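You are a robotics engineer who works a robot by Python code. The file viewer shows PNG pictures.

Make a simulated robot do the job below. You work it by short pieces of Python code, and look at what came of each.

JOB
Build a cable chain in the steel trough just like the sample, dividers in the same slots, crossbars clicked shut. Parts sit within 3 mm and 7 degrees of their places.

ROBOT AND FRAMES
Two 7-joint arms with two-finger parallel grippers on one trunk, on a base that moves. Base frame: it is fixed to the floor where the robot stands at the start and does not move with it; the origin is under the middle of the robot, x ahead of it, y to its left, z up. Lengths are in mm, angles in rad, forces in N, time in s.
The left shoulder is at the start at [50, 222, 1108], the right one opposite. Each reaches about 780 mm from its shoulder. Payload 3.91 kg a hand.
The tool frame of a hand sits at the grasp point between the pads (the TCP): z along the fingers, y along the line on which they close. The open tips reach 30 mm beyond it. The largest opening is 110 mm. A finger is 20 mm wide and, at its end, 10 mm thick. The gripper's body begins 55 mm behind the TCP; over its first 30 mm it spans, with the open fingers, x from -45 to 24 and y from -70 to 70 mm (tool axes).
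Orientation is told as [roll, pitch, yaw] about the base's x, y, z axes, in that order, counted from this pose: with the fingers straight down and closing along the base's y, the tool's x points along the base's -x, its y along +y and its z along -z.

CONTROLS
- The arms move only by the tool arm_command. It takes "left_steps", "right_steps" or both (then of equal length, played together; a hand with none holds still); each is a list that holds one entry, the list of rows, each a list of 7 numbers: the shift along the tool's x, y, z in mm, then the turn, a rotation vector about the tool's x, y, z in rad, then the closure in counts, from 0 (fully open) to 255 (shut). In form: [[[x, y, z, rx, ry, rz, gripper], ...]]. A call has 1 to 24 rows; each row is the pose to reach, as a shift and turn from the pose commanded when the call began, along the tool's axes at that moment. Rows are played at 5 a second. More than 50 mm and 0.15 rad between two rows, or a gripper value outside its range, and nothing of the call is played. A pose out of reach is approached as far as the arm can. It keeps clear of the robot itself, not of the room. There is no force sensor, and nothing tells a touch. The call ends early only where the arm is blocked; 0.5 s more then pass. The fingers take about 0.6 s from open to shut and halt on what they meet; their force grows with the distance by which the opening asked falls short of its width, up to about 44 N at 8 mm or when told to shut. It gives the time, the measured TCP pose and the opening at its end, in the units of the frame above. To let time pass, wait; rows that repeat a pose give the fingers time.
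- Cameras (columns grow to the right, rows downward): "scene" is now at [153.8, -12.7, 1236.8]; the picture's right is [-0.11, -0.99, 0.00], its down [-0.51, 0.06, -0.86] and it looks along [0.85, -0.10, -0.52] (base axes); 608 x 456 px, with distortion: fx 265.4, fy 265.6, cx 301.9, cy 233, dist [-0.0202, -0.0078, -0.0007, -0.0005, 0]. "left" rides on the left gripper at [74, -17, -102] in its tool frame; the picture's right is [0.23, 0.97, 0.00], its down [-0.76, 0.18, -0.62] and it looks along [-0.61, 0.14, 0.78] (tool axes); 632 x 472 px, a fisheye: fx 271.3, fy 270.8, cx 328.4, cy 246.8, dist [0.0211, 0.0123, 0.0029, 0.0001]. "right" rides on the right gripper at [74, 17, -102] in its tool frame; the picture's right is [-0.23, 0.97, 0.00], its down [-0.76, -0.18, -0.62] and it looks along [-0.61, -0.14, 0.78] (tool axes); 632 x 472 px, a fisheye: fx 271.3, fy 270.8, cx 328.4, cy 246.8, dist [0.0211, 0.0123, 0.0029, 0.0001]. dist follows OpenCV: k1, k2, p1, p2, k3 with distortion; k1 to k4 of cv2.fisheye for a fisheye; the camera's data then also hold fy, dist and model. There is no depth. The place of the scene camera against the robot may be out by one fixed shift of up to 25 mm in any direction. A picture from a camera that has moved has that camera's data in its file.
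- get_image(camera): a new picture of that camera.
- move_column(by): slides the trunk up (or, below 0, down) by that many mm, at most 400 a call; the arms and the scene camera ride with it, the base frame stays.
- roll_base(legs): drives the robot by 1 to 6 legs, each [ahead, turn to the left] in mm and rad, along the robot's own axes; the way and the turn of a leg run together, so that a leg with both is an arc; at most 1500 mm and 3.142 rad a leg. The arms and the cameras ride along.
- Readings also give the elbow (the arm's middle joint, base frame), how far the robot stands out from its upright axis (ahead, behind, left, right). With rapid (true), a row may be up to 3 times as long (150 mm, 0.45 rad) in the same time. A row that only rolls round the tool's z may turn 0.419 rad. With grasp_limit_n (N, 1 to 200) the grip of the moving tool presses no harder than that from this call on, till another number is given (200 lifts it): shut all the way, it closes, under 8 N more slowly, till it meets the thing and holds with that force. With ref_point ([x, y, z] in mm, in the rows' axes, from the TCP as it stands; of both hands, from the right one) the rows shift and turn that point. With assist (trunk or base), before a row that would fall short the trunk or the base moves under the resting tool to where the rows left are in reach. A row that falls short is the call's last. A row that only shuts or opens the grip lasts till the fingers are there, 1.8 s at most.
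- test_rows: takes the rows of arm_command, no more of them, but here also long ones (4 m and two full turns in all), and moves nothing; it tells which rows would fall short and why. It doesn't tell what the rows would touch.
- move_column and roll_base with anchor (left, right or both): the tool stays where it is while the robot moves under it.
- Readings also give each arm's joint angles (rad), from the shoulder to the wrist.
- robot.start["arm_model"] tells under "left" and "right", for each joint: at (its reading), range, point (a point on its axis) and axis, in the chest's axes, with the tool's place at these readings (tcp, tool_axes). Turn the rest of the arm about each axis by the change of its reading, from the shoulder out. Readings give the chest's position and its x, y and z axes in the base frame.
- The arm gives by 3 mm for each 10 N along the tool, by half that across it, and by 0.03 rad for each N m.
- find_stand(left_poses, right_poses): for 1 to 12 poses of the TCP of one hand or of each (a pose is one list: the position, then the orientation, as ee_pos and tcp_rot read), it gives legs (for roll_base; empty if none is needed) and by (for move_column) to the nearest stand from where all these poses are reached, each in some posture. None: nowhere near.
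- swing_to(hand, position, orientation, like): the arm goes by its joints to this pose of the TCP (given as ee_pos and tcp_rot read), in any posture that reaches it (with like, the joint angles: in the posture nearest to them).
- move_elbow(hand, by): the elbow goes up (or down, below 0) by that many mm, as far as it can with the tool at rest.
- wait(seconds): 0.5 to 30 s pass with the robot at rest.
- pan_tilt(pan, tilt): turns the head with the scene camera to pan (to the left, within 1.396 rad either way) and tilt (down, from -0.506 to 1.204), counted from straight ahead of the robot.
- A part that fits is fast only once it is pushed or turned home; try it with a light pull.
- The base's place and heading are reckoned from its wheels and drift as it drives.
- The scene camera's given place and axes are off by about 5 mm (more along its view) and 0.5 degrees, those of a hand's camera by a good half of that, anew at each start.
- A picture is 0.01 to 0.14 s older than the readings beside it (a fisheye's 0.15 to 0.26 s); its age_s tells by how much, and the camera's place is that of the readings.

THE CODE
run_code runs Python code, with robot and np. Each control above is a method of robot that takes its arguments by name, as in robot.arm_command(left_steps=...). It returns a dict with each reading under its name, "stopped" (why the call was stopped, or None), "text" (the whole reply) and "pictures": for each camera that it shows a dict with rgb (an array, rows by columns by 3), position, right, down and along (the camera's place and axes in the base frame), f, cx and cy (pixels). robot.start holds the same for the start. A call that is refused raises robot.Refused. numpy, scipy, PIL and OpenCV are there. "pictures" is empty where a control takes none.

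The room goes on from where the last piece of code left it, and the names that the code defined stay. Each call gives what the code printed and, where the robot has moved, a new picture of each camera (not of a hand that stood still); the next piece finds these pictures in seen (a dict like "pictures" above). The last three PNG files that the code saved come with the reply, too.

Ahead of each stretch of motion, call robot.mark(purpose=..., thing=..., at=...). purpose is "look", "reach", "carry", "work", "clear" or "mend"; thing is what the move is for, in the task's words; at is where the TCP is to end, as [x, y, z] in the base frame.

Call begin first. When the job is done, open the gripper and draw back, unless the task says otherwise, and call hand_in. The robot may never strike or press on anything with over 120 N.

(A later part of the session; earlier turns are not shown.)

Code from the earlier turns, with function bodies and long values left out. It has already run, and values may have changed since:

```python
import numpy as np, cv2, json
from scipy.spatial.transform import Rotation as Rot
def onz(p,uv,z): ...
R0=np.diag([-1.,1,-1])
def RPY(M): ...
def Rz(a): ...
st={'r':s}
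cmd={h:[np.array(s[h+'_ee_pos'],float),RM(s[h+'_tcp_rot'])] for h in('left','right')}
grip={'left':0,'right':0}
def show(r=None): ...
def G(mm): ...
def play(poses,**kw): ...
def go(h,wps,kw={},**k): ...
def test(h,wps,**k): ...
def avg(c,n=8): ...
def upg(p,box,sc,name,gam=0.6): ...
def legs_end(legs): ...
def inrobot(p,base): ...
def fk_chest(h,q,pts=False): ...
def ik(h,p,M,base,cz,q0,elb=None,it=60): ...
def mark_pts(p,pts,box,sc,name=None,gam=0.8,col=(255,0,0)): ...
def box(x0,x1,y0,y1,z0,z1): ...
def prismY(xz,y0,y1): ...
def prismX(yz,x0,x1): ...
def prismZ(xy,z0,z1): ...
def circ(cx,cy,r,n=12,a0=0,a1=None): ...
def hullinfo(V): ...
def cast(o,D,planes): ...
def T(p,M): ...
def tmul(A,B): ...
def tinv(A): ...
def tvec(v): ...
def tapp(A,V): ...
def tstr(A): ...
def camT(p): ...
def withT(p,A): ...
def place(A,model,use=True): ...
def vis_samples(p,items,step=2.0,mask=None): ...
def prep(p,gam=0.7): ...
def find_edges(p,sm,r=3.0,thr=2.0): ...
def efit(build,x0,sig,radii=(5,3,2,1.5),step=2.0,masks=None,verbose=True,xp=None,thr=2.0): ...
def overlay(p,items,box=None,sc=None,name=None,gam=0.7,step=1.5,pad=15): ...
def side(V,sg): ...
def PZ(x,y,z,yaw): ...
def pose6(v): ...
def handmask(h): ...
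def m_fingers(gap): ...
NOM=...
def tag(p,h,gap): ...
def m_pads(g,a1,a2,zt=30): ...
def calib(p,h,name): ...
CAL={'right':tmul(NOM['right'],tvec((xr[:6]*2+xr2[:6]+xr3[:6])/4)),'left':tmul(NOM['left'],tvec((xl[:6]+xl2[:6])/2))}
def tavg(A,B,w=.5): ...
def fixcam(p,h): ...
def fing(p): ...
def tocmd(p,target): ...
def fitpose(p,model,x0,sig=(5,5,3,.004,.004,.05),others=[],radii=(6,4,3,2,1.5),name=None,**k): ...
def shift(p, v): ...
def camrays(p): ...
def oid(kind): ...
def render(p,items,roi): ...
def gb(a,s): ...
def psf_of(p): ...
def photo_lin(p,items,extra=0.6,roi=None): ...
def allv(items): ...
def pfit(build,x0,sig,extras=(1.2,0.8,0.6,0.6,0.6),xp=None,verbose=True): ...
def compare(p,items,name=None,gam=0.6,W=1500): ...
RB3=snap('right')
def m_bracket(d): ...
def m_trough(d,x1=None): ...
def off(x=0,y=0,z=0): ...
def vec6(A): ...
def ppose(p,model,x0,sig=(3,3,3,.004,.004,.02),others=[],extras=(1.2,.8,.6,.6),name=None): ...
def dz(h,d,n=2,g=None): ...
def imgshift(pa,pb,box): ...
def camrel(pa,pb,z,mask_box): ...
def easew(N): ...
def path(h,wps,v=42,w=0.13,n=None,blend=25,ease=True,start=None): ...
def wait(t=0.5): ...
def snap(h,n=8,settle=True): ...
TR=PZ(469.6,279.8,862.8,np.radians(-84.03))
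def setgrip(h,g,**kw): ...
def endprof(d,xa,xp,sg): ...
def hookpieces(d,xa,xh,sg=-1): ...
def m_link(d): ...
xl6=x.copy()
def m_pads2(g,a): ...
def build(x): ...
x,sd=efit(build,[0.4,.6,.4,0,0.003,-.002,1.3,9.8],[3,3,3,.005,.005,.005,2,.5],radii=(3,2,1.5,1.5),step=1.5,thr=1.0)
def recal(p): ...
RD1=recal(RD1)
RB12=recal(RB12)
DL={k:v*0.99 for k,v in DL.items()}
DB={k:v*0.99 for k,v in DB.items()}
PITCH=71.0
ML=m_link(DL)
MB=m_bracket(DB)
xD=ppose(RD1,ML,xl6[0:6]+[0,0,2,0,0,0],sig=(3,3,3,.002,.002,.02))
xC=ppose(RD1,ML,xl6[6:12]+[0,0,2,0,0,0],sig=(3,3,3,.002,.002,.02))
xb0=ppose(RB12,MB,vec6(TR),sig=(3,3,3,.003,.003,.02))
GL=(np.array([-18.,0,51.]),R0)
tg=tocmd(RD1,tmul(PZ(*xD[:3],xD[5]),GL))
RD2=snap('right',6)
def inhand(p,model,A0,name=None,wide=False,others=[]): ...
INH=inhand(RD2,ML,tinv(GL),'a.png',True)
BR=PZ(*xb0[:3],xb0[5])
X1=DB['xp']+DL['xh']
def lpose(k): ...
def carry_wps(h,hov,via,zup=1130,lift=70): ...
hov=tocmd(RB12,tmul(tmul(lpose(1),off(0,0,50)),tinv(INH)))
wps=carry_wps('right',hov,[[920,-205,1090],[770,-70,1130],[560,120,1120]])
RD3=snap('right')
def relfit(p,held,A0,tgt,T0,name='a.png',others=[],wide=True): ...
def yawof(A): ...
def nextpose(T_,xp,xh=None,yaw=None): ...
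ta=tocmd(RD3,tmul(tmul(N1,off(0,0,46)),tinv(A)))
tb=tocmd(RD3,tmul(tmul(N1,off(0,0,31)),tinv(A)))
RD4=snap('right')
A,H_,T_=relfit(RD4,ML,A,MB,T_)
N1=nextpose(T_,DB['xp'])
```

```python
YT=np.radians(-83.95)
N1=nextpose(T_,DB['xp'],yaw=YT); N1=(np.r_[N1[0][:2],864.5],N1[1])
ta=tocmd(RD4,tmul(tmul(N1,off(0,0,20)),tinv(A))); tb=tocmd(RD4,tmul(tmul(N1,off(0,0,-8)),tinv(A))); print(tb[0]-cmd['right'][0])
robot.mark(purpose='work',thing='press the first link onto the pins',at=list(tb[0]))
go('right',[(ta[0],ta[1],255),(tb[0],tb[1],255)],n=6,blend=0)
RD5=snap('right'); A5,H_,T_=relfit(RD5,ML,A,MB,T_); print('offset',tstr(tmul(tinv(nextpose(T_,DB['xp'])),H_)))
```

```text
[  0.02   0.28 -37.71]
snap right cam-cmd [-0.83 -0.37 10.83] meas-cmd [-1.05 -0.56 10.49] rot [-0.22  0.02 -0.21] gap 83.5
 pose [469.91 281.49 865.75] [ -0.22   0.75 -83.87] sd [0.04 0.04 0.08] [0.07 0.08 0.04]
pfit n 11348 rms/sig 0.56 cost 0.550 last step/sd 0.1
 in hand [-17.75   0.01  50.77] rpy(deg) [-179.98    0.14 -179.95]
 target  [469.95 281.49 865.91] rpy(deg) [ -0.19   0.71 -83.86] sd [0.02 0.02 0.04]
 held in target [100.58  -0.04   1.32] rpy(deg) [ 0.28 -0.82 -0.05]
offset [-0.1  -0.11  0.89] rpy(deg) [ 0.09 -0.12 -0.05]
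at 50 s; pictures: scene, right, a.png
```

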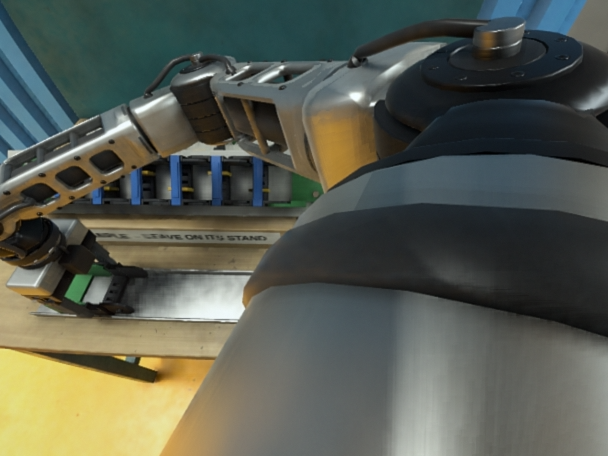

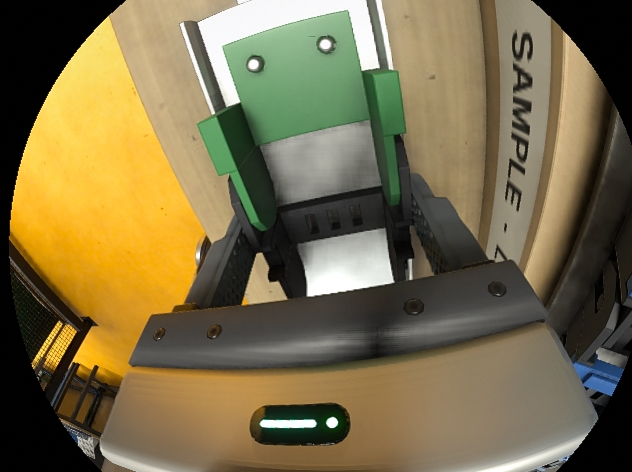

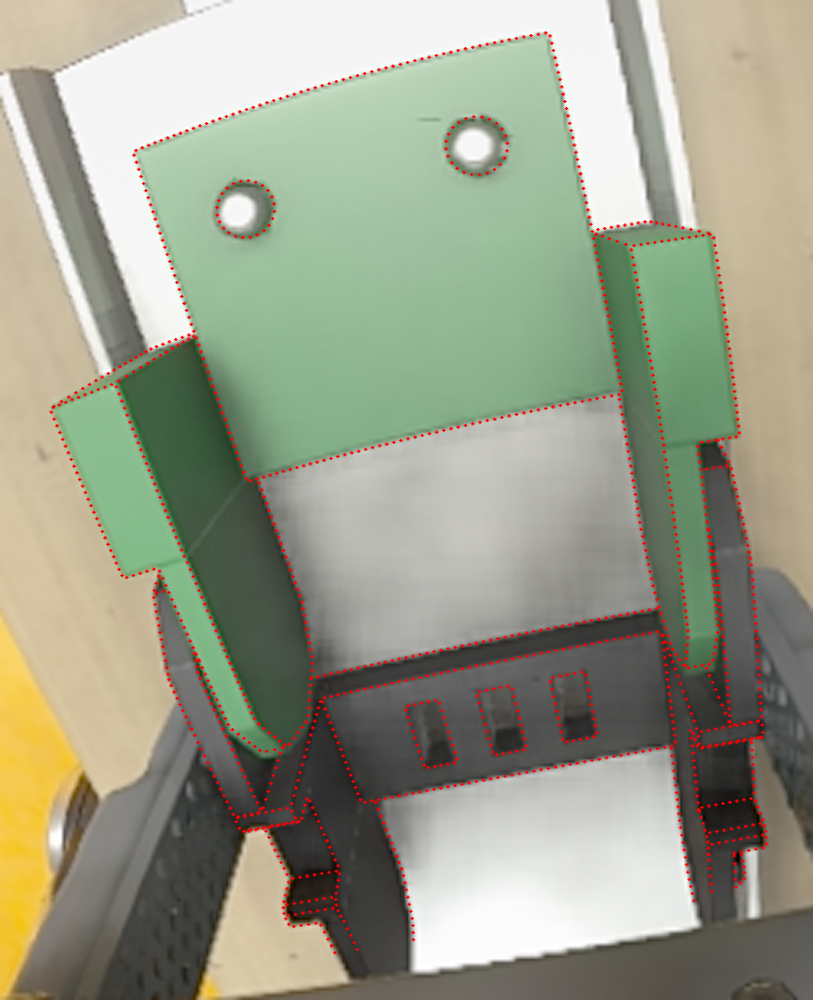

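```python
robot.mark(purpose='work',thing='light pull on the first link',at=list(cmd['right'][0]+[0,0,13]))
dz('right',13,n=3); RD6=snap('right')
print('hand moved',camrel(RD5,RD6,863,[(140,30,190,140),(410,10,470,170)]))
b=lambda x:[(RD6,place(pose6(x[:6]),ML,'A')+place(pose6(x[6:]),MB,'B')+fing(RD6))]
xt_=fitpose(RD6,MB,vec6(T_),sig=(3,3,3,.01,.05,.01),radii=(5,3,2),others=place(tmul(RD6['tcp'],A5),ML,False))
x,sd=pfit(b,np.r_[vec6(tmul(RD6['tcp'],A5)),xt_],[2,1,2,.01,.03,.01,3,3,3,.01,.05,.01])
H6,T6=pose6(x[:6]),pose6(x[6:]); print(tstr(H6),tstr(T6),'offset',tstr(tmul(tinv(nextpose(T6,DB['xp'])),H6)))
overlay(*b(x)[0],name='a.png',step=2.5)
```

```text
snap right cam-cmd [-0.79 -1.42  1.41] meas-cmd [-1.35 -1.76 -0.11] rot [-0.26  0.1  -0.2 ] gap 83.5
hand moved (array([-0.36, -1.24,  4.02]), array([ 0.26, -0.2 , -0.14]))
n 702 med|e| 0.20 inl 0.83
 pose [469.27 280.61 864.77] [ -0.22   0.6  -83.85] sd [0.04 0.04 0.1 ] [0.08 0.1  0.04]
pfit n 11488 rms/sig 0.55 cost 0.548 last step/sd 0.1
[480.46 180.26 868.9 ] rpy(deg) [  0.03  -0.19 -83.91] [469.32 280.61 864.97] rpy(deg) [ -0.18   0.69 -83.85] offset [0.29 0.27 4.71] rpy(deg) [ 0.03 -0.19 -0.06]
at 51 s; pictures: scene, right, a.png
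```

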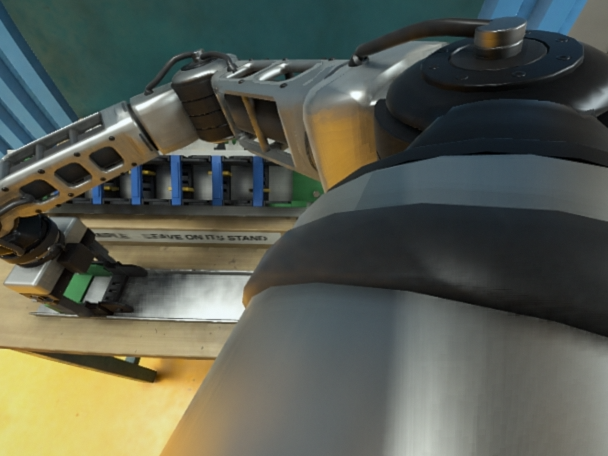

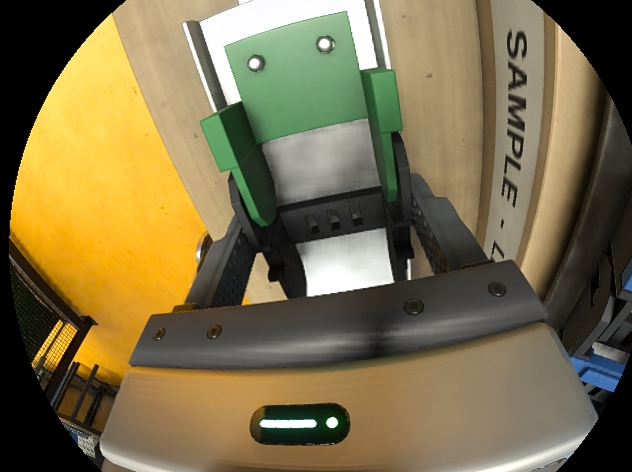

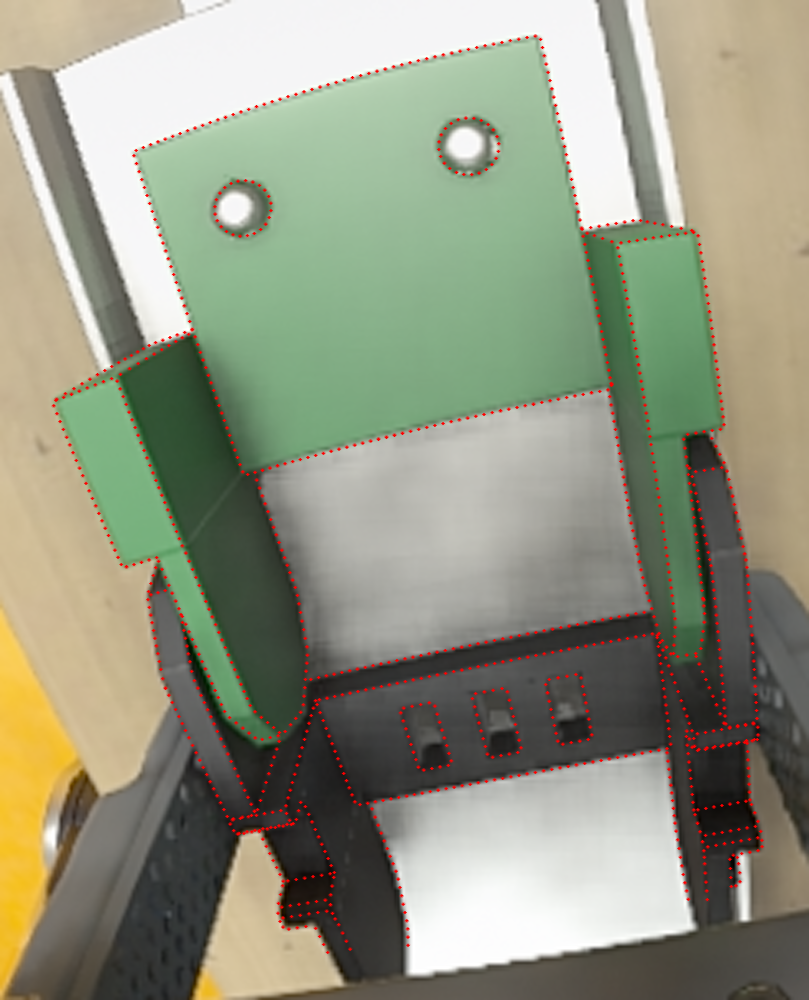

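```python
bxs=[(140,30,190,140),(410,10,470,170)]
robot.mark(purpose='work',thing='press the first link onto the pins',at=list(cmd['right'][0]-[0,0,19]))
dz('right',-19,n=4); RD7=snap('right'); print('5->7',camrel(RD5,RD7,863,bxs))
A7,H_,T_=relfit(RD7,ML,A5,MB,T_,name=None,wide=False); print('offset',tstr(tmul(tinv(nextpose(T_,DB['xp'])),H_)))
robot.mark(purpose='work',thing='light pull on the first link',at=list(cmd['right'][0]+[0,0,16.5]))
dz('right',16.5,n=4); RD8=snap('right'); print('7->8',camrel(RD7,RD8,863,bxs))
A8,H_,T_=relfit(RD8,ML,A7,MB,T_,name=None); print('offset',tstr(tmul(tinv(nextpose(T_,DB['xp'])),H_)))
```

```text
snap right cam-cmd [ 0.48 -0.68 17.5 ] meas-cmd [-1.25 -1.56 15.19] rot [-0.22  0.05 -0.12] gap 83.5
5->7 (array([ 0.42, -0.04, -0.09]), array([-0.1 ,  0.02, -0.06]))
pfit n 11353 rms/sig 0.56 cost 0.559 last step/sd 0.4
 in hand [-17.79  -0.01  50.84] rpy(deg) [ 179.98    0.14 -179.93]
 target  [469.99 280.82 865.6 ] rpy(deg) [ -0.21   0.67 -83.78] sd [0.02 0.02 0.04]
 held in target [100.66   0.31   1.19] rpy(deg) [ 0.24 -0.79 -0.06]
offset [-0.01  0.24  0.77] rpy(deg) [ 0.02 -0.12 -0.06]
snap right cam-cmd [ 0.15 -1.88  2.47] meas-cmd [-1.55 -1.76 -0.21] rot [-0.26  0.09 -0.11] gap 83.5
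7->8 (array([-0.41, -0.12,  1.66]), array([-0.04, -0.1 ,  0.04]))
 pose [469.55 280.22 864.92] [ -0.25   0.68 -83.77] sd [0.04 0.04 0.09] [0.07 0.08 0.04]
pfit n 11413 rms/sig 0.55 cost 0.553 last step/sd 0.2
 in hand [-17.8    0.01  50.83] rpy(deg) [-179.94    0.16 -179.94]
 target  [469.59 280.22 865.08] rpy(deg) [ -0.21   0.66 -83.77] sd [0.02 0.02 0.04]
 held in target [100.78   0.35   3.  ] rpy(deg) [ 0.26 -0.83 -0.05]
offset [0.14 0.28 2.58] rpy(deg) [ 0.06 -0.16 -0.05]
at 54 s; pictures: scene
```

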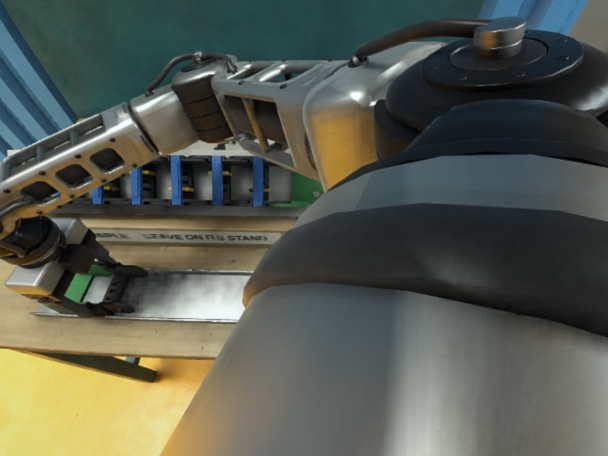

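```python
robot.mark(purpose='carry',thing='first chain link',at=list(cmd['right'][0]-[0,0,3.5]))
dz('right',-3.5,n=2)
robot.mark(purpose='clear',thing='first chain link',at=list(cmd['right'][0]+[0,0,70]))
setgrip('right',0)
RD9=snap('right',6)
b=lambda x:[(RD9,place(pose6(x[:6]),ML,'A')+place(pose6(x[6:]),MB,'B')+fing(RD9))]
x,sd=pfit(b,np.r_[vec6(H_)-[0,0,1.8,0,0,0],vec6(T_)],[2,2,2,.005,.005,.01]*2)
K1,T_=pose6(x[:6]),pose6(x[6:]); print(tstr(K1),'offset',tstr(tmul(tinv(nextpose(T_,DB['xp'])),K1)))
LC=PZ(*xC[:3],xC[5]); hv=tocmd(RD1,tmul(tmul(LC,off(0,0,50)),GL)); c=cmd['right'][0]
wps=[(c+[0,0,70],None,0),([545,130,1095],None,0),([780,-20,1110],hv[1],0),(hv[0]+[-25,12,55],None,0),(hv[0],None,0)]
print(len(path('right',wps,v=48,blend=50)),test('right',wps,v=48,blend=50))
robot.mark(purpose='reach',thing='second chain link',at=list(hv[0]-[0,0,50]))
go('right',wps,v=48,blend=50); show()
RC1=snap('right'); xC=fitpose(RC1,ML,xC,sig=(3,3,2,.002,.002,.02)); xC=ppose(RC1,ML,xC,sig=(3,3,3,.002,.002,.02),name='a.png')
```

```text
snap right cam-cmd [-0.09 -0.88  1.75] meas-cmd [-0.85 -1.16  0.59] rot [-0.17  0.04 -0.14] gap 110.0
pfit n 11785 rms/sig 0.54 cost 0.532 last step/sd 0.1
[481.24 180.99 865.57] rpy(deg) [  0.13  -0.07 -83.88] offset [-0.06  0.29  0.85] rpy(deg) [ 0.13 -0.07 -0.09]
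19 every row is in reach
t 59.8 stopped None base [230.0, -230.6, 1.281] chest [228.6, -233.6, 1235.4]
  left [191.8, 321.3, 1202.5] [-0.002, 0.0, 1.279] gap 110.0 q [2.032, 0.553, -1.805, 1.264, -1.206, 1.703, -2.45] elb [-31.5, 149.0, 1348.4] err [-0.7  0.3 -1. ]
  right [977.4, -123.0, 975.6] [-0.001, 0.001, -1.462] gap 110.0 q [1.175, 1.48, -1.401, 0.93, -1.463, 1.368, -0.965] elb [749.6, -292.2, 1221.7] err [-1.18 -1.96  3.06]
snap right cam-cmd [-0.37 -2.87  2.89] meas-cmd [-0.98 -2.16  3.06] rot [0.11 0.09 0.08] gap 110.0
n 833 med|e| 0.24 inl 0.80
 pose [ 978.53 -143.47  872.73] [  0.1    0.18 -83.69] sd [0.05 0.08 0.14] [0.08 0.09 0.06]
pfit n 6115 rms/sig 0.44 cost 0.390 last step/sd 0.1
 ppose [ 978.49 -143.47  872.88] [ -0.03   0.05 -83.69] sd [0.03 0.04 0.07] [0.05 0.07 0.03]
at 60 s; pictures: scene, right, a.png
```

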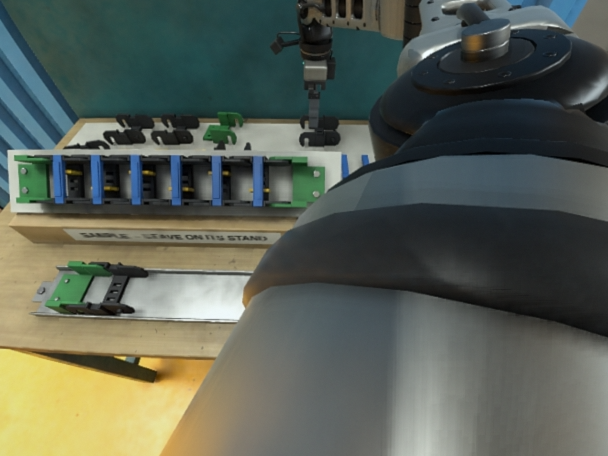

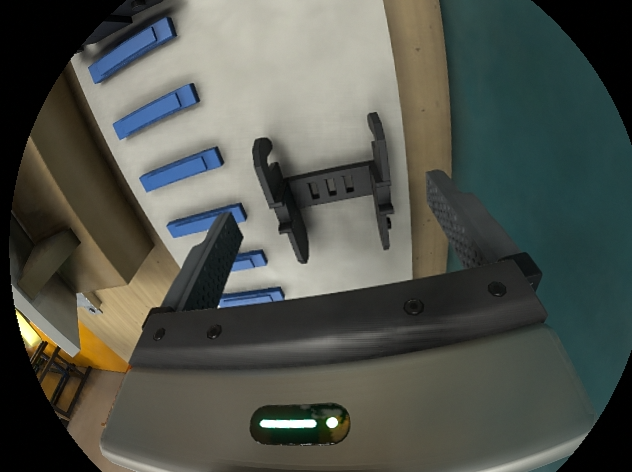

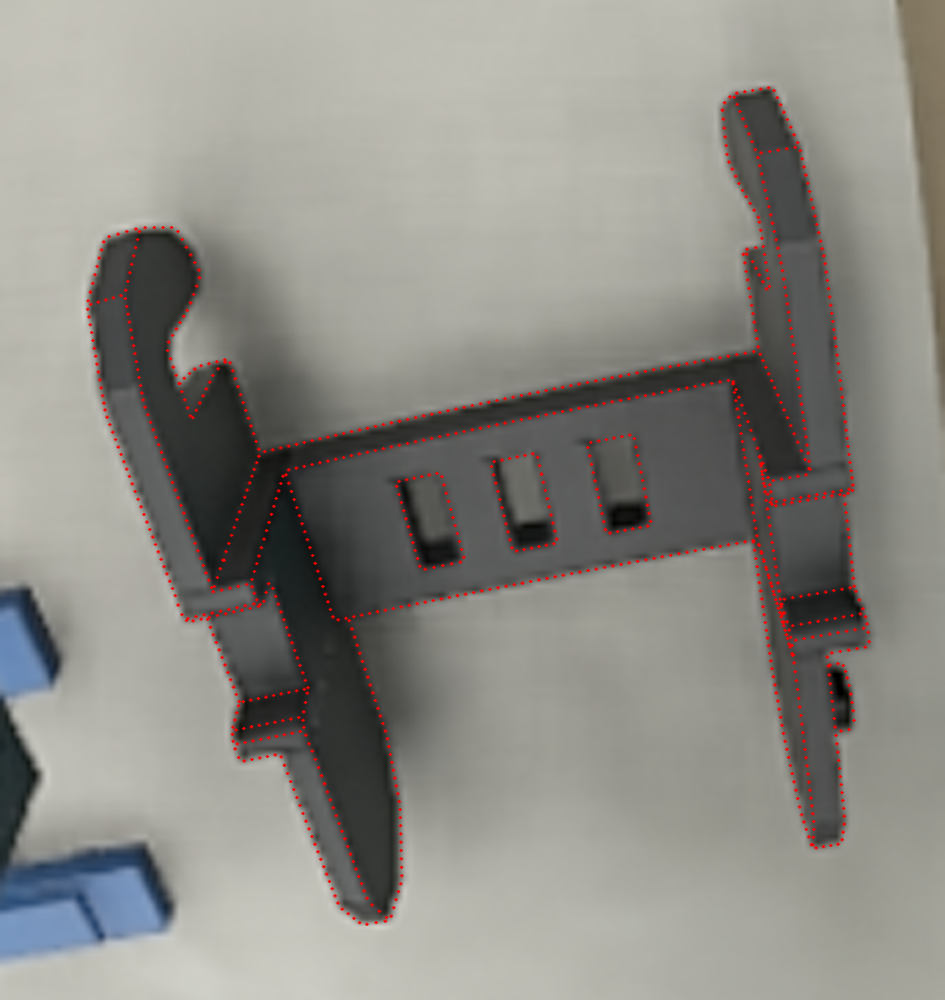

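```python
def grasp(h,p,pose,Gp,thing,pre=104,v=30):
    tg=tocmd(p,tmul(pose,Gp)); robot.mark(purpose='reach',thing=thing,at=list(tg[0]))
    r=go(h,[(tg[0],tg[1],G(pre))],v=v)
    if r['stopped']: raise RuntimeError('stopped')
    setgrip(h,255); print('gap',st['r'][h+'_finger_gap'])
grasp('right',RC1,PZ(*xC[:3],xC[5]),GL,'second chain link')
RC2=snap('right',6); INH=inhand(RC2,ML,tinv(GL),None,True)
assert np.abs(INH[0]-tinv(GL)[0]).max()<3
N2=nextpose(K1,DL['xp'],yaw=YT)
hov=tocmd(RD9,tmul(tmul(N2,off(0,0,48)),tinv(INH))); print(hov[0],RPY(hov[1]))
wps=carry_wps('right',hov,[[905,-85,1095],[770,-10,1130],[560,100,1120]])
tt=test('right',wps,v=48,blend=50); print(tt); assert 'every' in tt
robot.mark(purpose='carry',thing='second chain link',at=list(hov[0]-[0,0,48]))
go('right',wps,v=48,blend=50); show()
RC3=snap('right')
A,H_,T_=relfit(RC3,ML,INH,ML,K1,others=place(BR,MB,False)); N2=nextpose(T_,DL['xp']); print('offset',tstr(tmul(tinv(N2),H_)))
```

```text
gap 83.2
snap right cam-cmd [-1.93 -1.71  2.14] meas-cmd [-1.59 -2.14  1.29] rot [-0.13 -0.08 -0.04] gap 83.2
n 968 med|e| 0.27 inl 0.76
 pose [ 977.57 -143.69  872.42] [  0.18  -0.13 -83.29] sd [0.04 0.06 0.08] [0.08 0.1  0.05]
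pfit n 7114 rms/sig 0.48 cost 0.435 last step/sd 0.1
 ppose [ 977.58 -143.66  872.48] [  0.16  -0.16 -83.29] sd [0.02 0.03 0.04] [0.05 0.06 0.02]
 in hand [-18.58  -0.    50.22] rpy(deg) [-179.98   -0.09  179.48]
[487.4  130.01 962.64] [ 0.    0.   -1.47]
every row is in reach
t 66.8 stopped None base [230.0, -230.6, 1.281] chest [229.1, -233.3, 1232.7]
  left [192.0, 321.3, 1202.7] [-0.002, 0.0, 1.279] gap 110.0 q [2.035, 0.552, -1.803, 1.26, -1.204, 1.709, -2.452] elb [-36.7, 149.7, 1345.3] err [-0.5  0.3 -0.8]
  right [487.6, 127.8, 962.9] [0.001, 0.003, -1.473] gap 83.2 q [1.278, 0.684, -1.468, 1.834, -1.813, 1.55, 0.749] elb [690.5, -74.9, 1166.9] err [ 0.2  -2.21  0.26]
snap right cam-cmd [-0.17 -0.45  2.22] meas-cmd [ 0.4  -2.11  0.46] rot [ 0.06 -0.03 -0.07] gap 83.2
 pose [480.64 180.93 864.57] [ -0.03   0.05 -83.87] sd [0.05 0.05 0.13] [0.1  0.1  0.05]
pfit n 12851 rms/sig 0.57 cost 0.668 last step/sd 0.1
 in hand [-18.43  -0.02  50.26] rpy(deg) [179.94  -0.1  179.52]
 target  [480.57 180.65 864.62] rpy(deg) [ -0.19  -0.07 -83.79] sd [0.03 0.03 0.06]
 held in target [70.75  0.98 48.98] rpy(deg) [ 0.21  0.3  -0.12]
offset [-0.29  1.08 49.02] rpy(deg) [ 0.02  0.22 -0.12]
at 67 s; pictures: scene, right, a.png
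```

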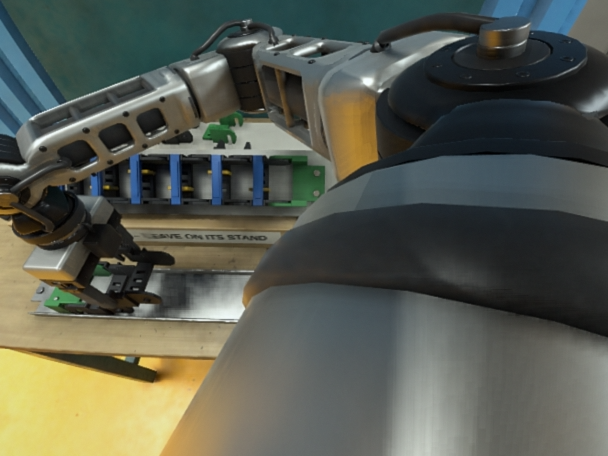

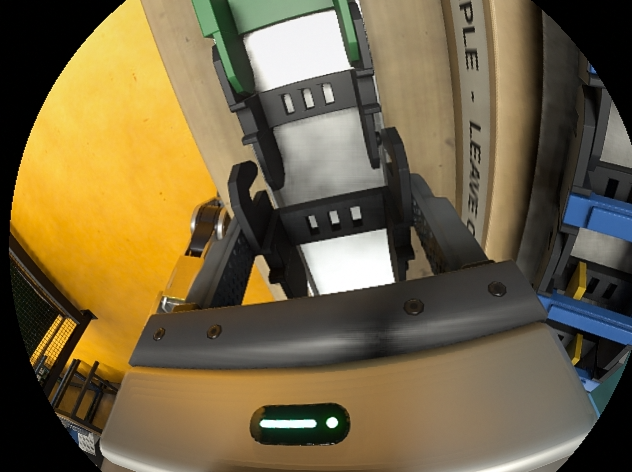

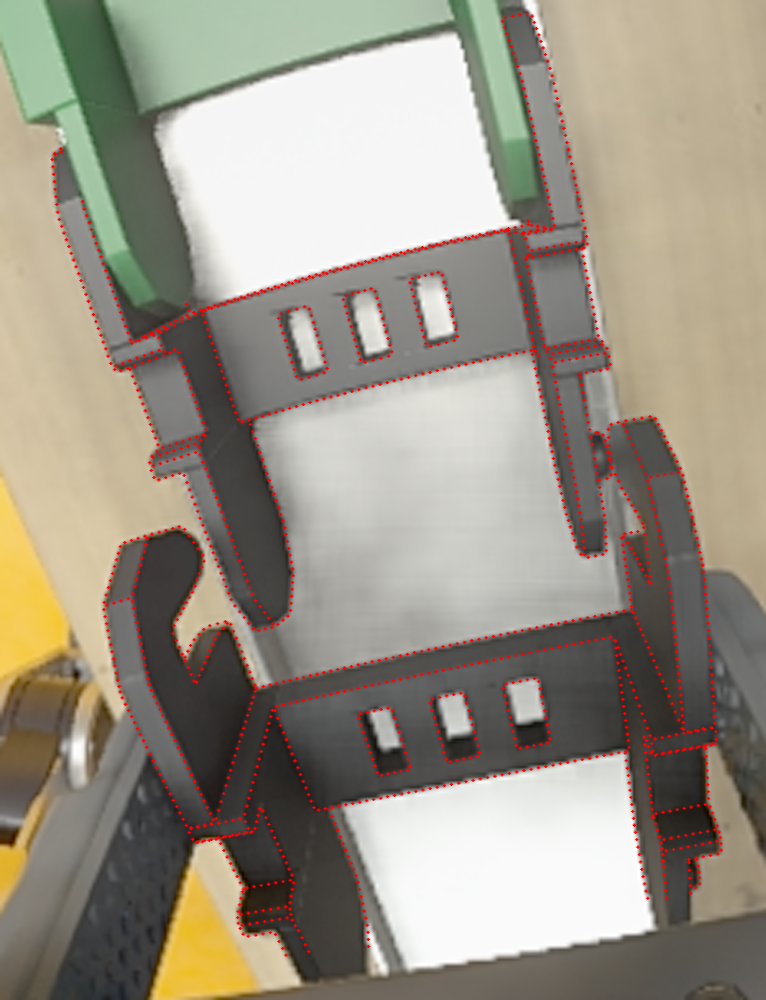

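```python
def errz(h): return st['r'][h+'_ee_pos'][2]-cmd[h][0][2]
def hook_on(h,p,A,N,thing,over=3.0):
    P_=lambda z:tocmd(p,tmul(tmul(N,off(0,0,z)),tinv(A))); e0=p['tcp'][0][2]-p['cmd'][0][2]; g=grip[h]
    robot.mark(purpose='carry',thing=thing,at=list(P_(0)[0]))
    r=play({h:[P_(46)+(g,),P_(41)+(g,),P_(32)+(g,)]}); e=errz(h)-e0; print('stage 1 lag',round(e,1))
    if e>4 or r['stopped']: return False
    r=play({h:[P_(z)+(g,) for z in(23,13,4,-over)]}); e=errz(h)-e0; print('stage 2 lag',round(e,1))
    return e<over+3.5 and not r['stopped']
N2=nextpose(T_,DL['xp'],yaw=np.radians(-83.87))
ok=hook_on('right',RC3,A,N2,'second chain link'); print(ok)
RC4=snap('right'); A,H_,T_=relfit(RC4,ML,A,ML,T_,others=place(BR,MB,False)); print('offset',tstr(tmul(tinv(nextpose(T_,DL['xp'])),H_)))
```

```text
stage 1 lag -0.6
stage 2 lag 2.9
True
snap right cam-cmd [-0.66 -2.15  5.53] meas-cmd [-1.79 -0.59  4.25] rot [ 0.03 -0.08 -0.2 ] gap 83.2
 pose [479.6  180.24 865.35] [ -0.14  -0.06 -83.91] sd [0.04 0.04 0.06] [0.08 0.07 0.03]
pfit n 13192 rms/sig 0.58 cost 0.642 last step/sd 0.1
 in hand [-18.34   0.04  50.12] rpy(deg) [179.97  -0.09 179.54]
 target  [479.63 180.08 865.47] rpy(deg) [ -0.11  -0.06 -83.95] sd [0.02 0.02 0.03]
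 held in target [70.4  -0.09 -0.19] rpy(deg) [ 0.19  0.01 -0.08]
offset [-0.58 -0.13 -0.15] rpy(deg) [ 0.08 -0.05 -0.08]
at 70 s; pictures: scene, right, a.png
```

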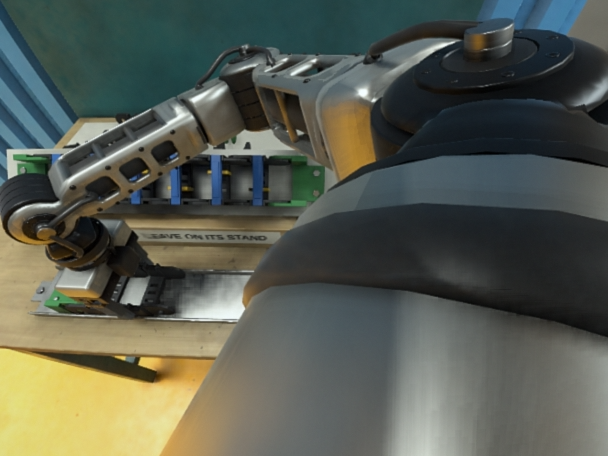

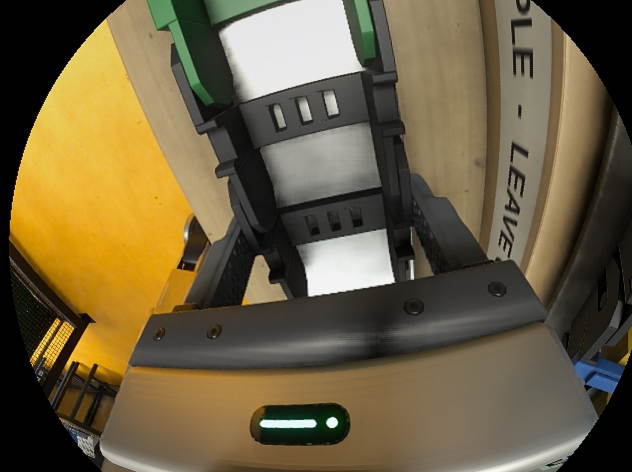

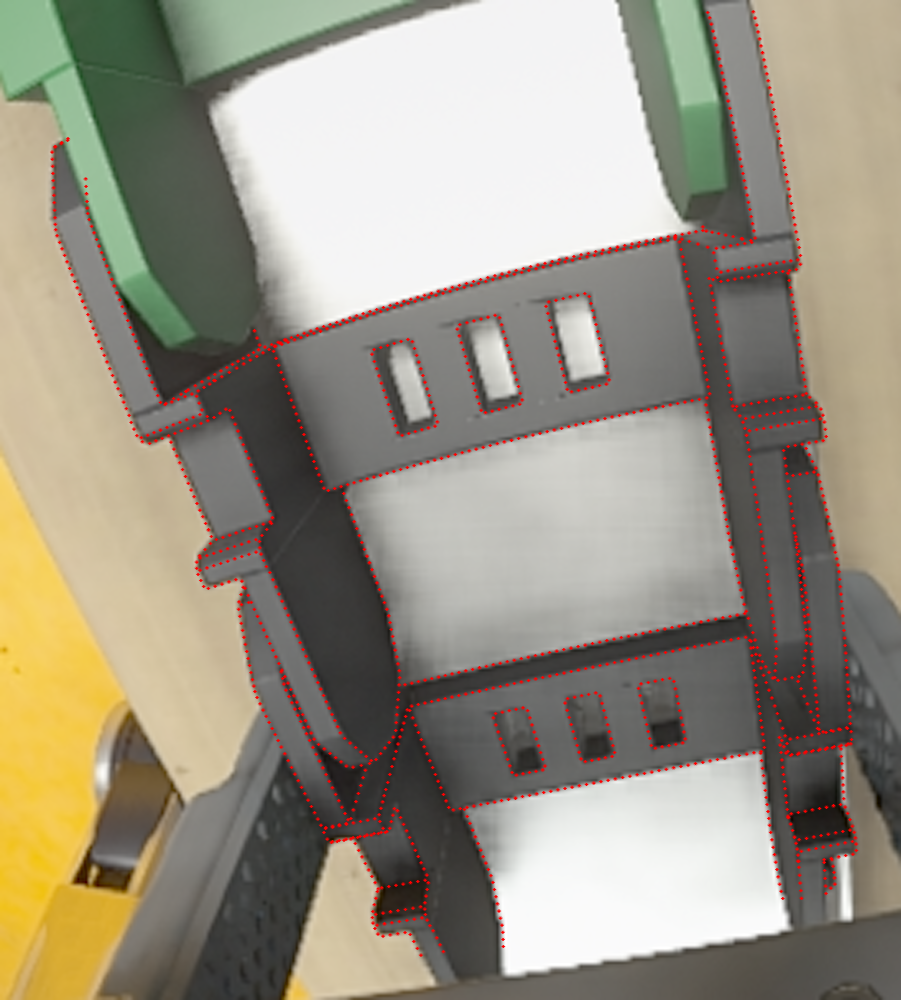

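```python
def release(h,thing,g=0,up=2.5):
    robot.mark(purpose='clear',thing=thing,at=list(cmd[h][0]+[0,0,70]))
    p,M=cmd[h]; g0=grip[h]
    return play({h:[(p+[0,0,up],M,g0),(p+[0,0,up],M,g)]})
K2=H_
def Ry(a): return Rot.from_euler('y',a).as_matrix()
def leanG(X,ztip,a): return (np.array([X+30*np.sin(a),0,ztip+30*np.cos(a)]),Ry(a)@R0)
GF=leanG(-3,22,np.radians(12))
LF=PZ(836,57,873,0.0); hv=tmul(tmul(LF,off(8,0,55)),GF); c=cmd['right'][0]; print(hv[0],RPY(hv[1]))
wps=[(c+[0,0,70],None,0),([545,110,1100],[0,0,-1.1],0),([800,65,1115],hv[1],G(102)),(hv[0]+[0,0,70],None,None),(hv[0],None,None)]
tt=test('right',wps,v=48,blend=45); print(tt); assert 'every' in tt
release('right','second chain link')
robot.mark(purpose='reach',thing='third chain link',at=list(hv[0]-[8,0,55]))
go('right',wps,v=48,blend=45); show()
RF1=snap('right'); xF=fitpose(RF1,ML,vec6(LF),sig=(8,8,2,.002,.002,.05),radii=(12,8,5,3,2)); xF=ppose(RF1,ML,xF,sig=(3,3,3,.002,.002,.02),name='a.png')
```

```text
[847.24  57.   979.34] [0.   0.21 0.  ]
every row is in reach
t 74.9 stopped None base [230.0, -230.6, 1.281] chest [228.8, -233.4, 1239.1]
  left [193.6, 321.2, 1203.6] [-0.002, 0.0, 1.279] gap 110.0 q [2.028, 0.557, -1.806, 1.269, -1.208, 1.698, -2.449] elb [-35.8, 148.0, 1349.5] err [1.1 0.2 0.1]
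  right [847.4, 54.5, 979.7] [-0.004, 0.209, -0.007] gap 101.9 q [1.22, 1.133, -1.269, 1.002, -1.497, 1.569, -2.018] elb [746.1, -197.1, 1195.2] err [ 0.16 -2.5   0.36]
snap right cam-cmd [ 1.89 -0.93  0.85] meas-cmd [ 0.16 -2.3   0.76] rot [-0.18 -0.07 -0.32] gap 101.9
n 804 med|e| 0.27 inl 0.79
 pose [835.02  61.16 872.39] [0.01 0.01 0.39] sd [0.06 0.05 0.16] [0.08 0.09 0.05]
pfit n 5904 rms/sig 0.56 cost 0.538 last step/sd 0.1
 ppose [835.12  61.23 872.46] [ 0.06 -0.09  0.41] sd [0.03 0.03 0.08] [0.06 0.07 0.03]
at 75 s; pictures: scene, right, a.png
```

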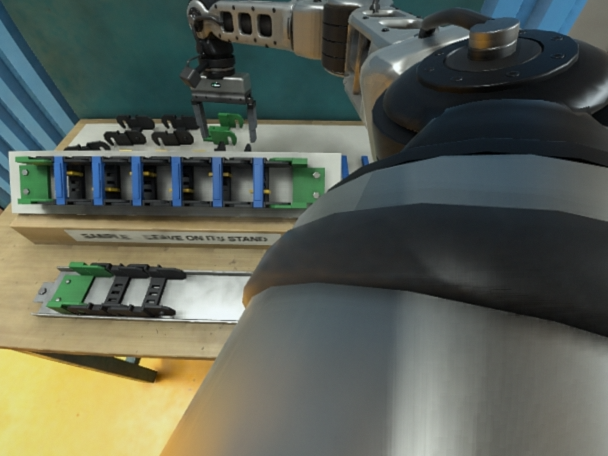

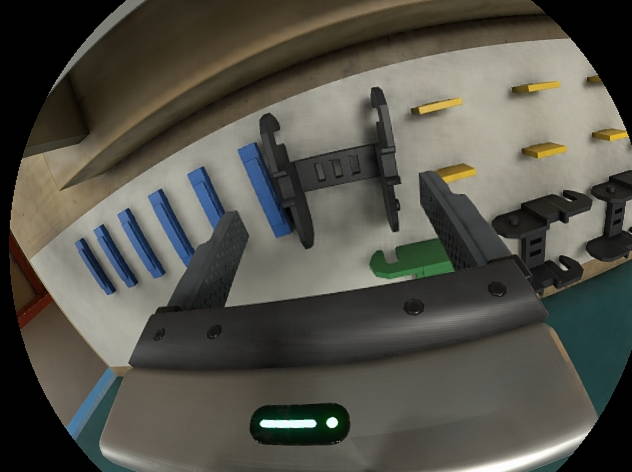

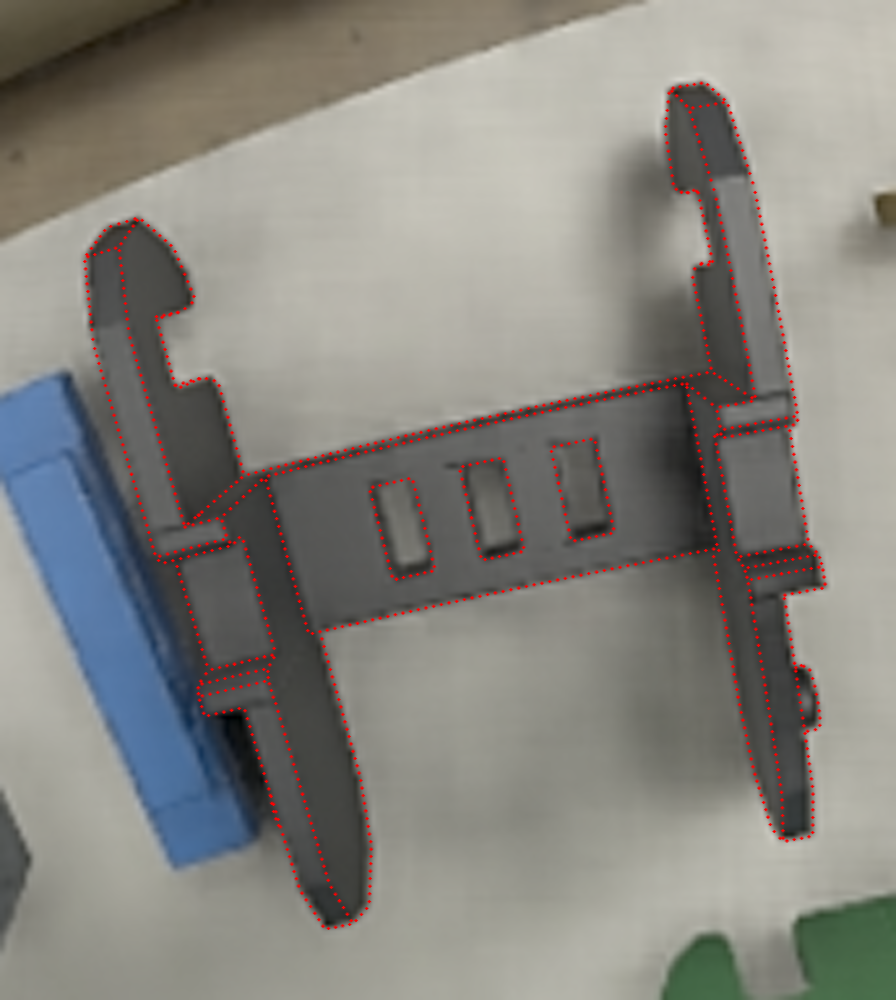

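```python
upg(RD2,(45,45,230,265),5,'a.png',0.7); upg(RF1,(400,65,632,200),6,'b.png',0.7)
def m_bar(d):
    return [(box(-d['w'],d['w'],-d['l'],d['l'],0,d['h']),'s'),(box(-d['rw'],d['rw'],-d['rl'],d['rl'],d['h'],d['rh']),'s')]
DX=dict(w=8.5,l=42.5,h=8,rw=6.5,rl=30,rh=13); kX=list(DX)
print(onz(RD2,[(103,95),(140,168),(174,231)],884),onz(RC1,[(133,50),(157,110),(182,168)],884),onz(RF1,[(263,190),(207,198),(170,222),(141,243),(116,256),(96,266)],884))
print(onz(RF1,[(438,105),(455,172),(537,87),(545,149),(612,134)],896))
```

```text
[[ 867.33 -163.68  884.  ]
 [ 874.79 -215.83  884.  ]
 [ 879.03 -266.79  884.  ]] [[ 848.45   -4.29  884.  ]
 [ 854.74  -55.34  884.  ]
 [ 859.89 -106.98  884.  ]] [[ 838.28   -1.65  884.  ]
 [ 831.92  -54.39  884.  ]
 [ 843.38 -104.37  884.  ]
 [ 855.74 -155.12  884.  ]
 [ 862.2  -206.16  884.  ]
 [ 867.58 -256.18  884.  ]]
[[798.98 143.95 896.  ]
 [851.12 151.23 896.  ]
 [789.72 234.18 896.  ]
 [841.35 239.76 896.  ]
 [831.75 330.92 896.  ]]
at 75 s; pictures: a.png, b.png
```

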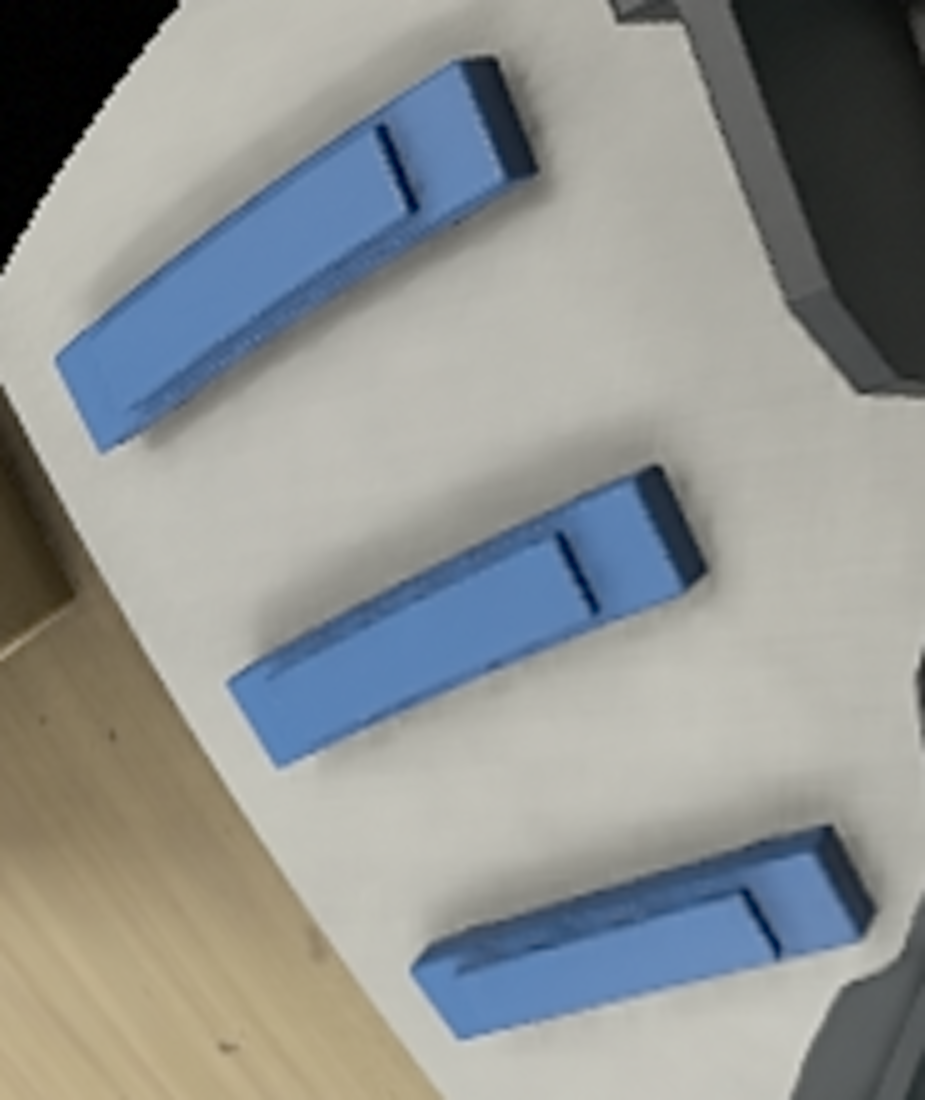

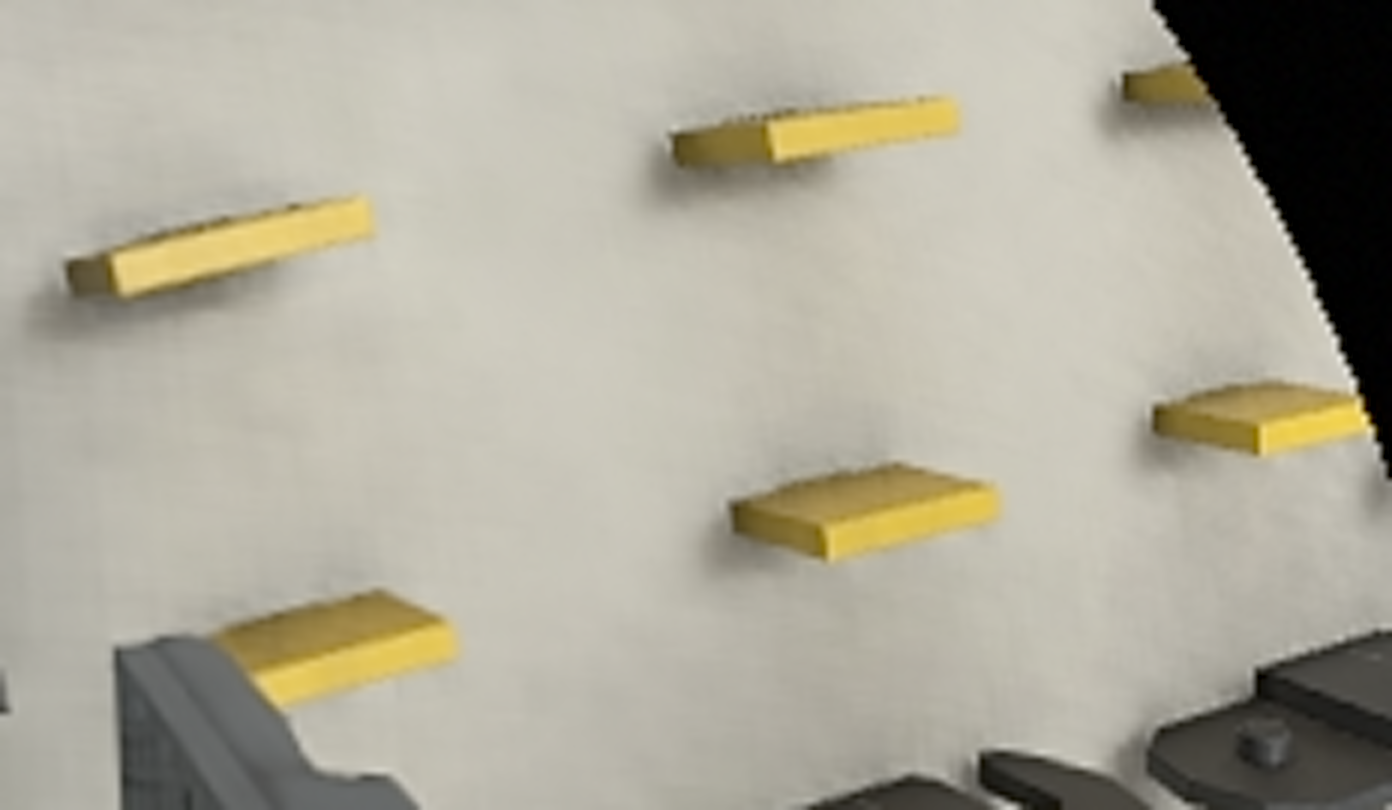

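```python
DX=dict(w=8.5,l=42.5,h=8,rw=6.5,rl=30,rh=10.5); yb=np.radians(-83.8)
instX=[(RD2,[872,-163.5,873,0,0,yb]),(RD2,[878,-215.5,873,0,0,yb]),(RD2,[883,-267,873,0,0,yb]),(RC1,[852,-3,873,0,0,yb]),(RC1,[858,-55,873,0,0,yb]),(RC1,[863,-108,873,0,0,yb]),(RB3,[883,-267,873,0,0,yb]),(RF1,[852,-3,873,0,0,yb])]
oth=lambda p: place(pose6(xF),ML,False) if p is RF1 or p is RC1 else []
iniX=[fitpose(p,m_bar(DX),x0,sig=(6,6,1,.002,.002,.03),radii=(10,6,4,3,2),others=oth(p),verbose=False) for p,x0 in instX]; nv=len(instX)
def build(x):
    m=m_bar(dict(zip(kX,x[6*nv:])))
    return [(p,place(pose6(x[6*j:6*j+6]),m)+fing(p)+oth(p)) for j,(p,_) in enumerate(instX)]
x0=np.r_[np.concatenate(iniX),[DX[k] for k in kX]]
for j in range(nv): x0[6*j+2:6*j+5]=[872.7,0,0]
x,sd=pfit(build,x0,[4,4,.7,.003,.003,.03]*nv+[1.5]*6,extras=(1.5,1.2,.8,.6,.6,.6))
print(x[:6*nv].reshape(-1,6)*[1,1,1,57.3,57.3,57.3]); print({k:(round(a,1),round(b,1)) for k,a,b in zip(kX,x[6*nv:].tolist(),sd[6*nv:].tolist())})
V=build(x); compare(*V[0],name='a.png'); compare(*V[6],name='b.png'); xX=x.copy()
def m_div(d,tab=True):
    m=[(box(-d['l'],d['l'],-d['t'],d['t'],0,d['h']),'s')]
    if tab: m.append((prismY([(-d['tl'],0),(d['tl'],0),(d['tl'],-d['th']+1),(d['tl']-1,-d['th']),(-d['tl']+1,-d['th']),(-d['tl'],-d['th']+1)],-d['t'],d['t']),'s'))
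    return m
DV=dict(l=17,t=3,h=23,tl=7,th=8); kV=['l','t','h']
instV=[(RF1,[799,144,873,0,0,yb]),(RF1,[851,151,873,0,0,yb]),(RF1,[790,236,873,0,0,yb]),(RF1,[842,241,873,0,0,yb]),(RF1,[832,333,873,0,0,yb])]
iniV=[fitpose(p,m_div(DV,False),x0,sig=(4,6,.5,.002,.002,.03),radii=(6,4,3,2),verbose=False) for p,x0 in instV]; nv=5
def build(x):
    m=m_div(dict(zip(kV,x[6*nv:])),False)
    return [(p,place(pose6(x[6*j:6*j+6]),m)+fing(p)) for j,(p,_) in enumerate(instV)]
x0=np.r_[np.concatenate(iniV),[DV[k] for k in kV]]
for j in range(nv): x0[6*j+2:6*j+5]=[872.6,0,0]
x,sd=pfit(build,x0,[4,4,.4,.01,.005,.03]*nv+[2,1,2],extras=(1.5,1.2,.8,.6,.6,.6))
print(x[:6*nv].reshape(-1,6)*[1,1,1,57.3,57.3,57.3]); print(x[-3:],sd[-3:]); xV=x.copy(); overlay(RF1,sum([v[1] for v in build(x)],[]),name='c.png')
```

```text
pose [ 876.2  -163.41  875.07] [ -0.     0.   -82.24] sd [0.45 0.1  0.68] [0.11 0.11 0.15]
 pose [ 879.02 -215.63  871.03] [  0.01  -0.02 -83.54] sd [0.48 0.16 0.69] [0.11 0.11 0.16]
 pose [ 885.71 -267.27  874.67] [ -0.01  -0.02 -81.95] sd [0.48 0.42 0.74] [0.11 0.11 0.22]
 pose [851.6   -2.48 873.63] [ -0.02  -0.02 -83.05] sd [0.47 0.2  0.79] [0.11 0.11 0.16]
 pose [857.36 -54.41 871.52] [ -0.     0.01 -83.79] sd [0.49 0.08 0.83] [0.11 0.11 0.19]
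 pose [ 863.91 -107.6   873.05] [ -0.    -0.02 -83.33] sd [0.48 0.24 0.84] [0.11 0.11 0.19]
 pose [ 882.73 -265.87  872.63] [  0.     0.03 -83.73] sd [0.37 0.28 0.99] [0.11 0.11 0.38]
 pose [853.97  -1.58 872.71] [ -0.01  -0.   -79.37] sd [0.29 0.35 0.94] [0.11 0.11 0.23]
pfit n 11211 rms/sig 0.84 cost 0.884 last step/sd 3.3
[[ 876.23 -164.59  875.5     0.02    0.03  -83.55]
 [ 876.17 -215.46  871.57   -0.05   -0.19  -83.48]
 [ 885.4  -266.81  873.62   -0.04    0.07  -83.95]
 [ 850.22   -3.14  873.18   -0.03   -0.02  -82.81]
 [ 855.11  -54.76  871.48   -0.03    0.06  -83.46]
 [ 862.53 -107.48  872.39   -0.03   -0.02  -83.68]
 [ 884.99 -264.5   872.28    0.01    0.27  -83.58]
 [ 855.6     1.38  872.54    0.03   -0.03  -81.61]]
{'w': (8.1, 0.0), 'l': (44.6, 0.1), 'h': (8.9, 0.2), 'rw': (8.0, 0.0), 'rl': (32.3, 0.1), 'rh': (12.4, 0.2)}
 pose [799.1  145.64 873.01] [  0.03  -0.01 -84.22] sd [0.1  0.27 0.49] [0.11 0.11 0.44]
 pose [849.25 143.72 872.99] [  0.01   0.   -84.82] sd [0.25 0.49 0.5 ] [0.11 0.11 1.05]
 pose [788.64 241.57 873.06] [  0.02  -0.   -83.87] sd [0.11 0.51 0.49] [0.11 0.11 0.43]
 pose [844.2  247.63 873.01] [ -0.01  -0.   -84.24] sd [0.16 0.53 0.49] [0.11 0.11 0.52]
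 pose [833.36 342.89 873.08] [  0.  -0. -84.] sd [0.28 0.88 0.5 ] [0.11 0.11 1.04]
pfit n 2419 rms/sig 0.64 cost 0.539 last step/sd 0.2
[[799.42 145.63 872.59   0.65   0.   -83.69]
 [848.33 144.42 872.65   0.35   0.03 -87.28]
 [788.77 241.23 872.59   0.31   0.07 -83.75]
 [843.86 247.1  872.55  -0.21  -0.06 -83.92]
 [833.1  342.59 872.6   -0.05  -0.03 -82.64]]
[17.17  2.62 24.41] [0.1  0.03 0.25]
at 75 s; pictures: a.png, b.png, c.png
```

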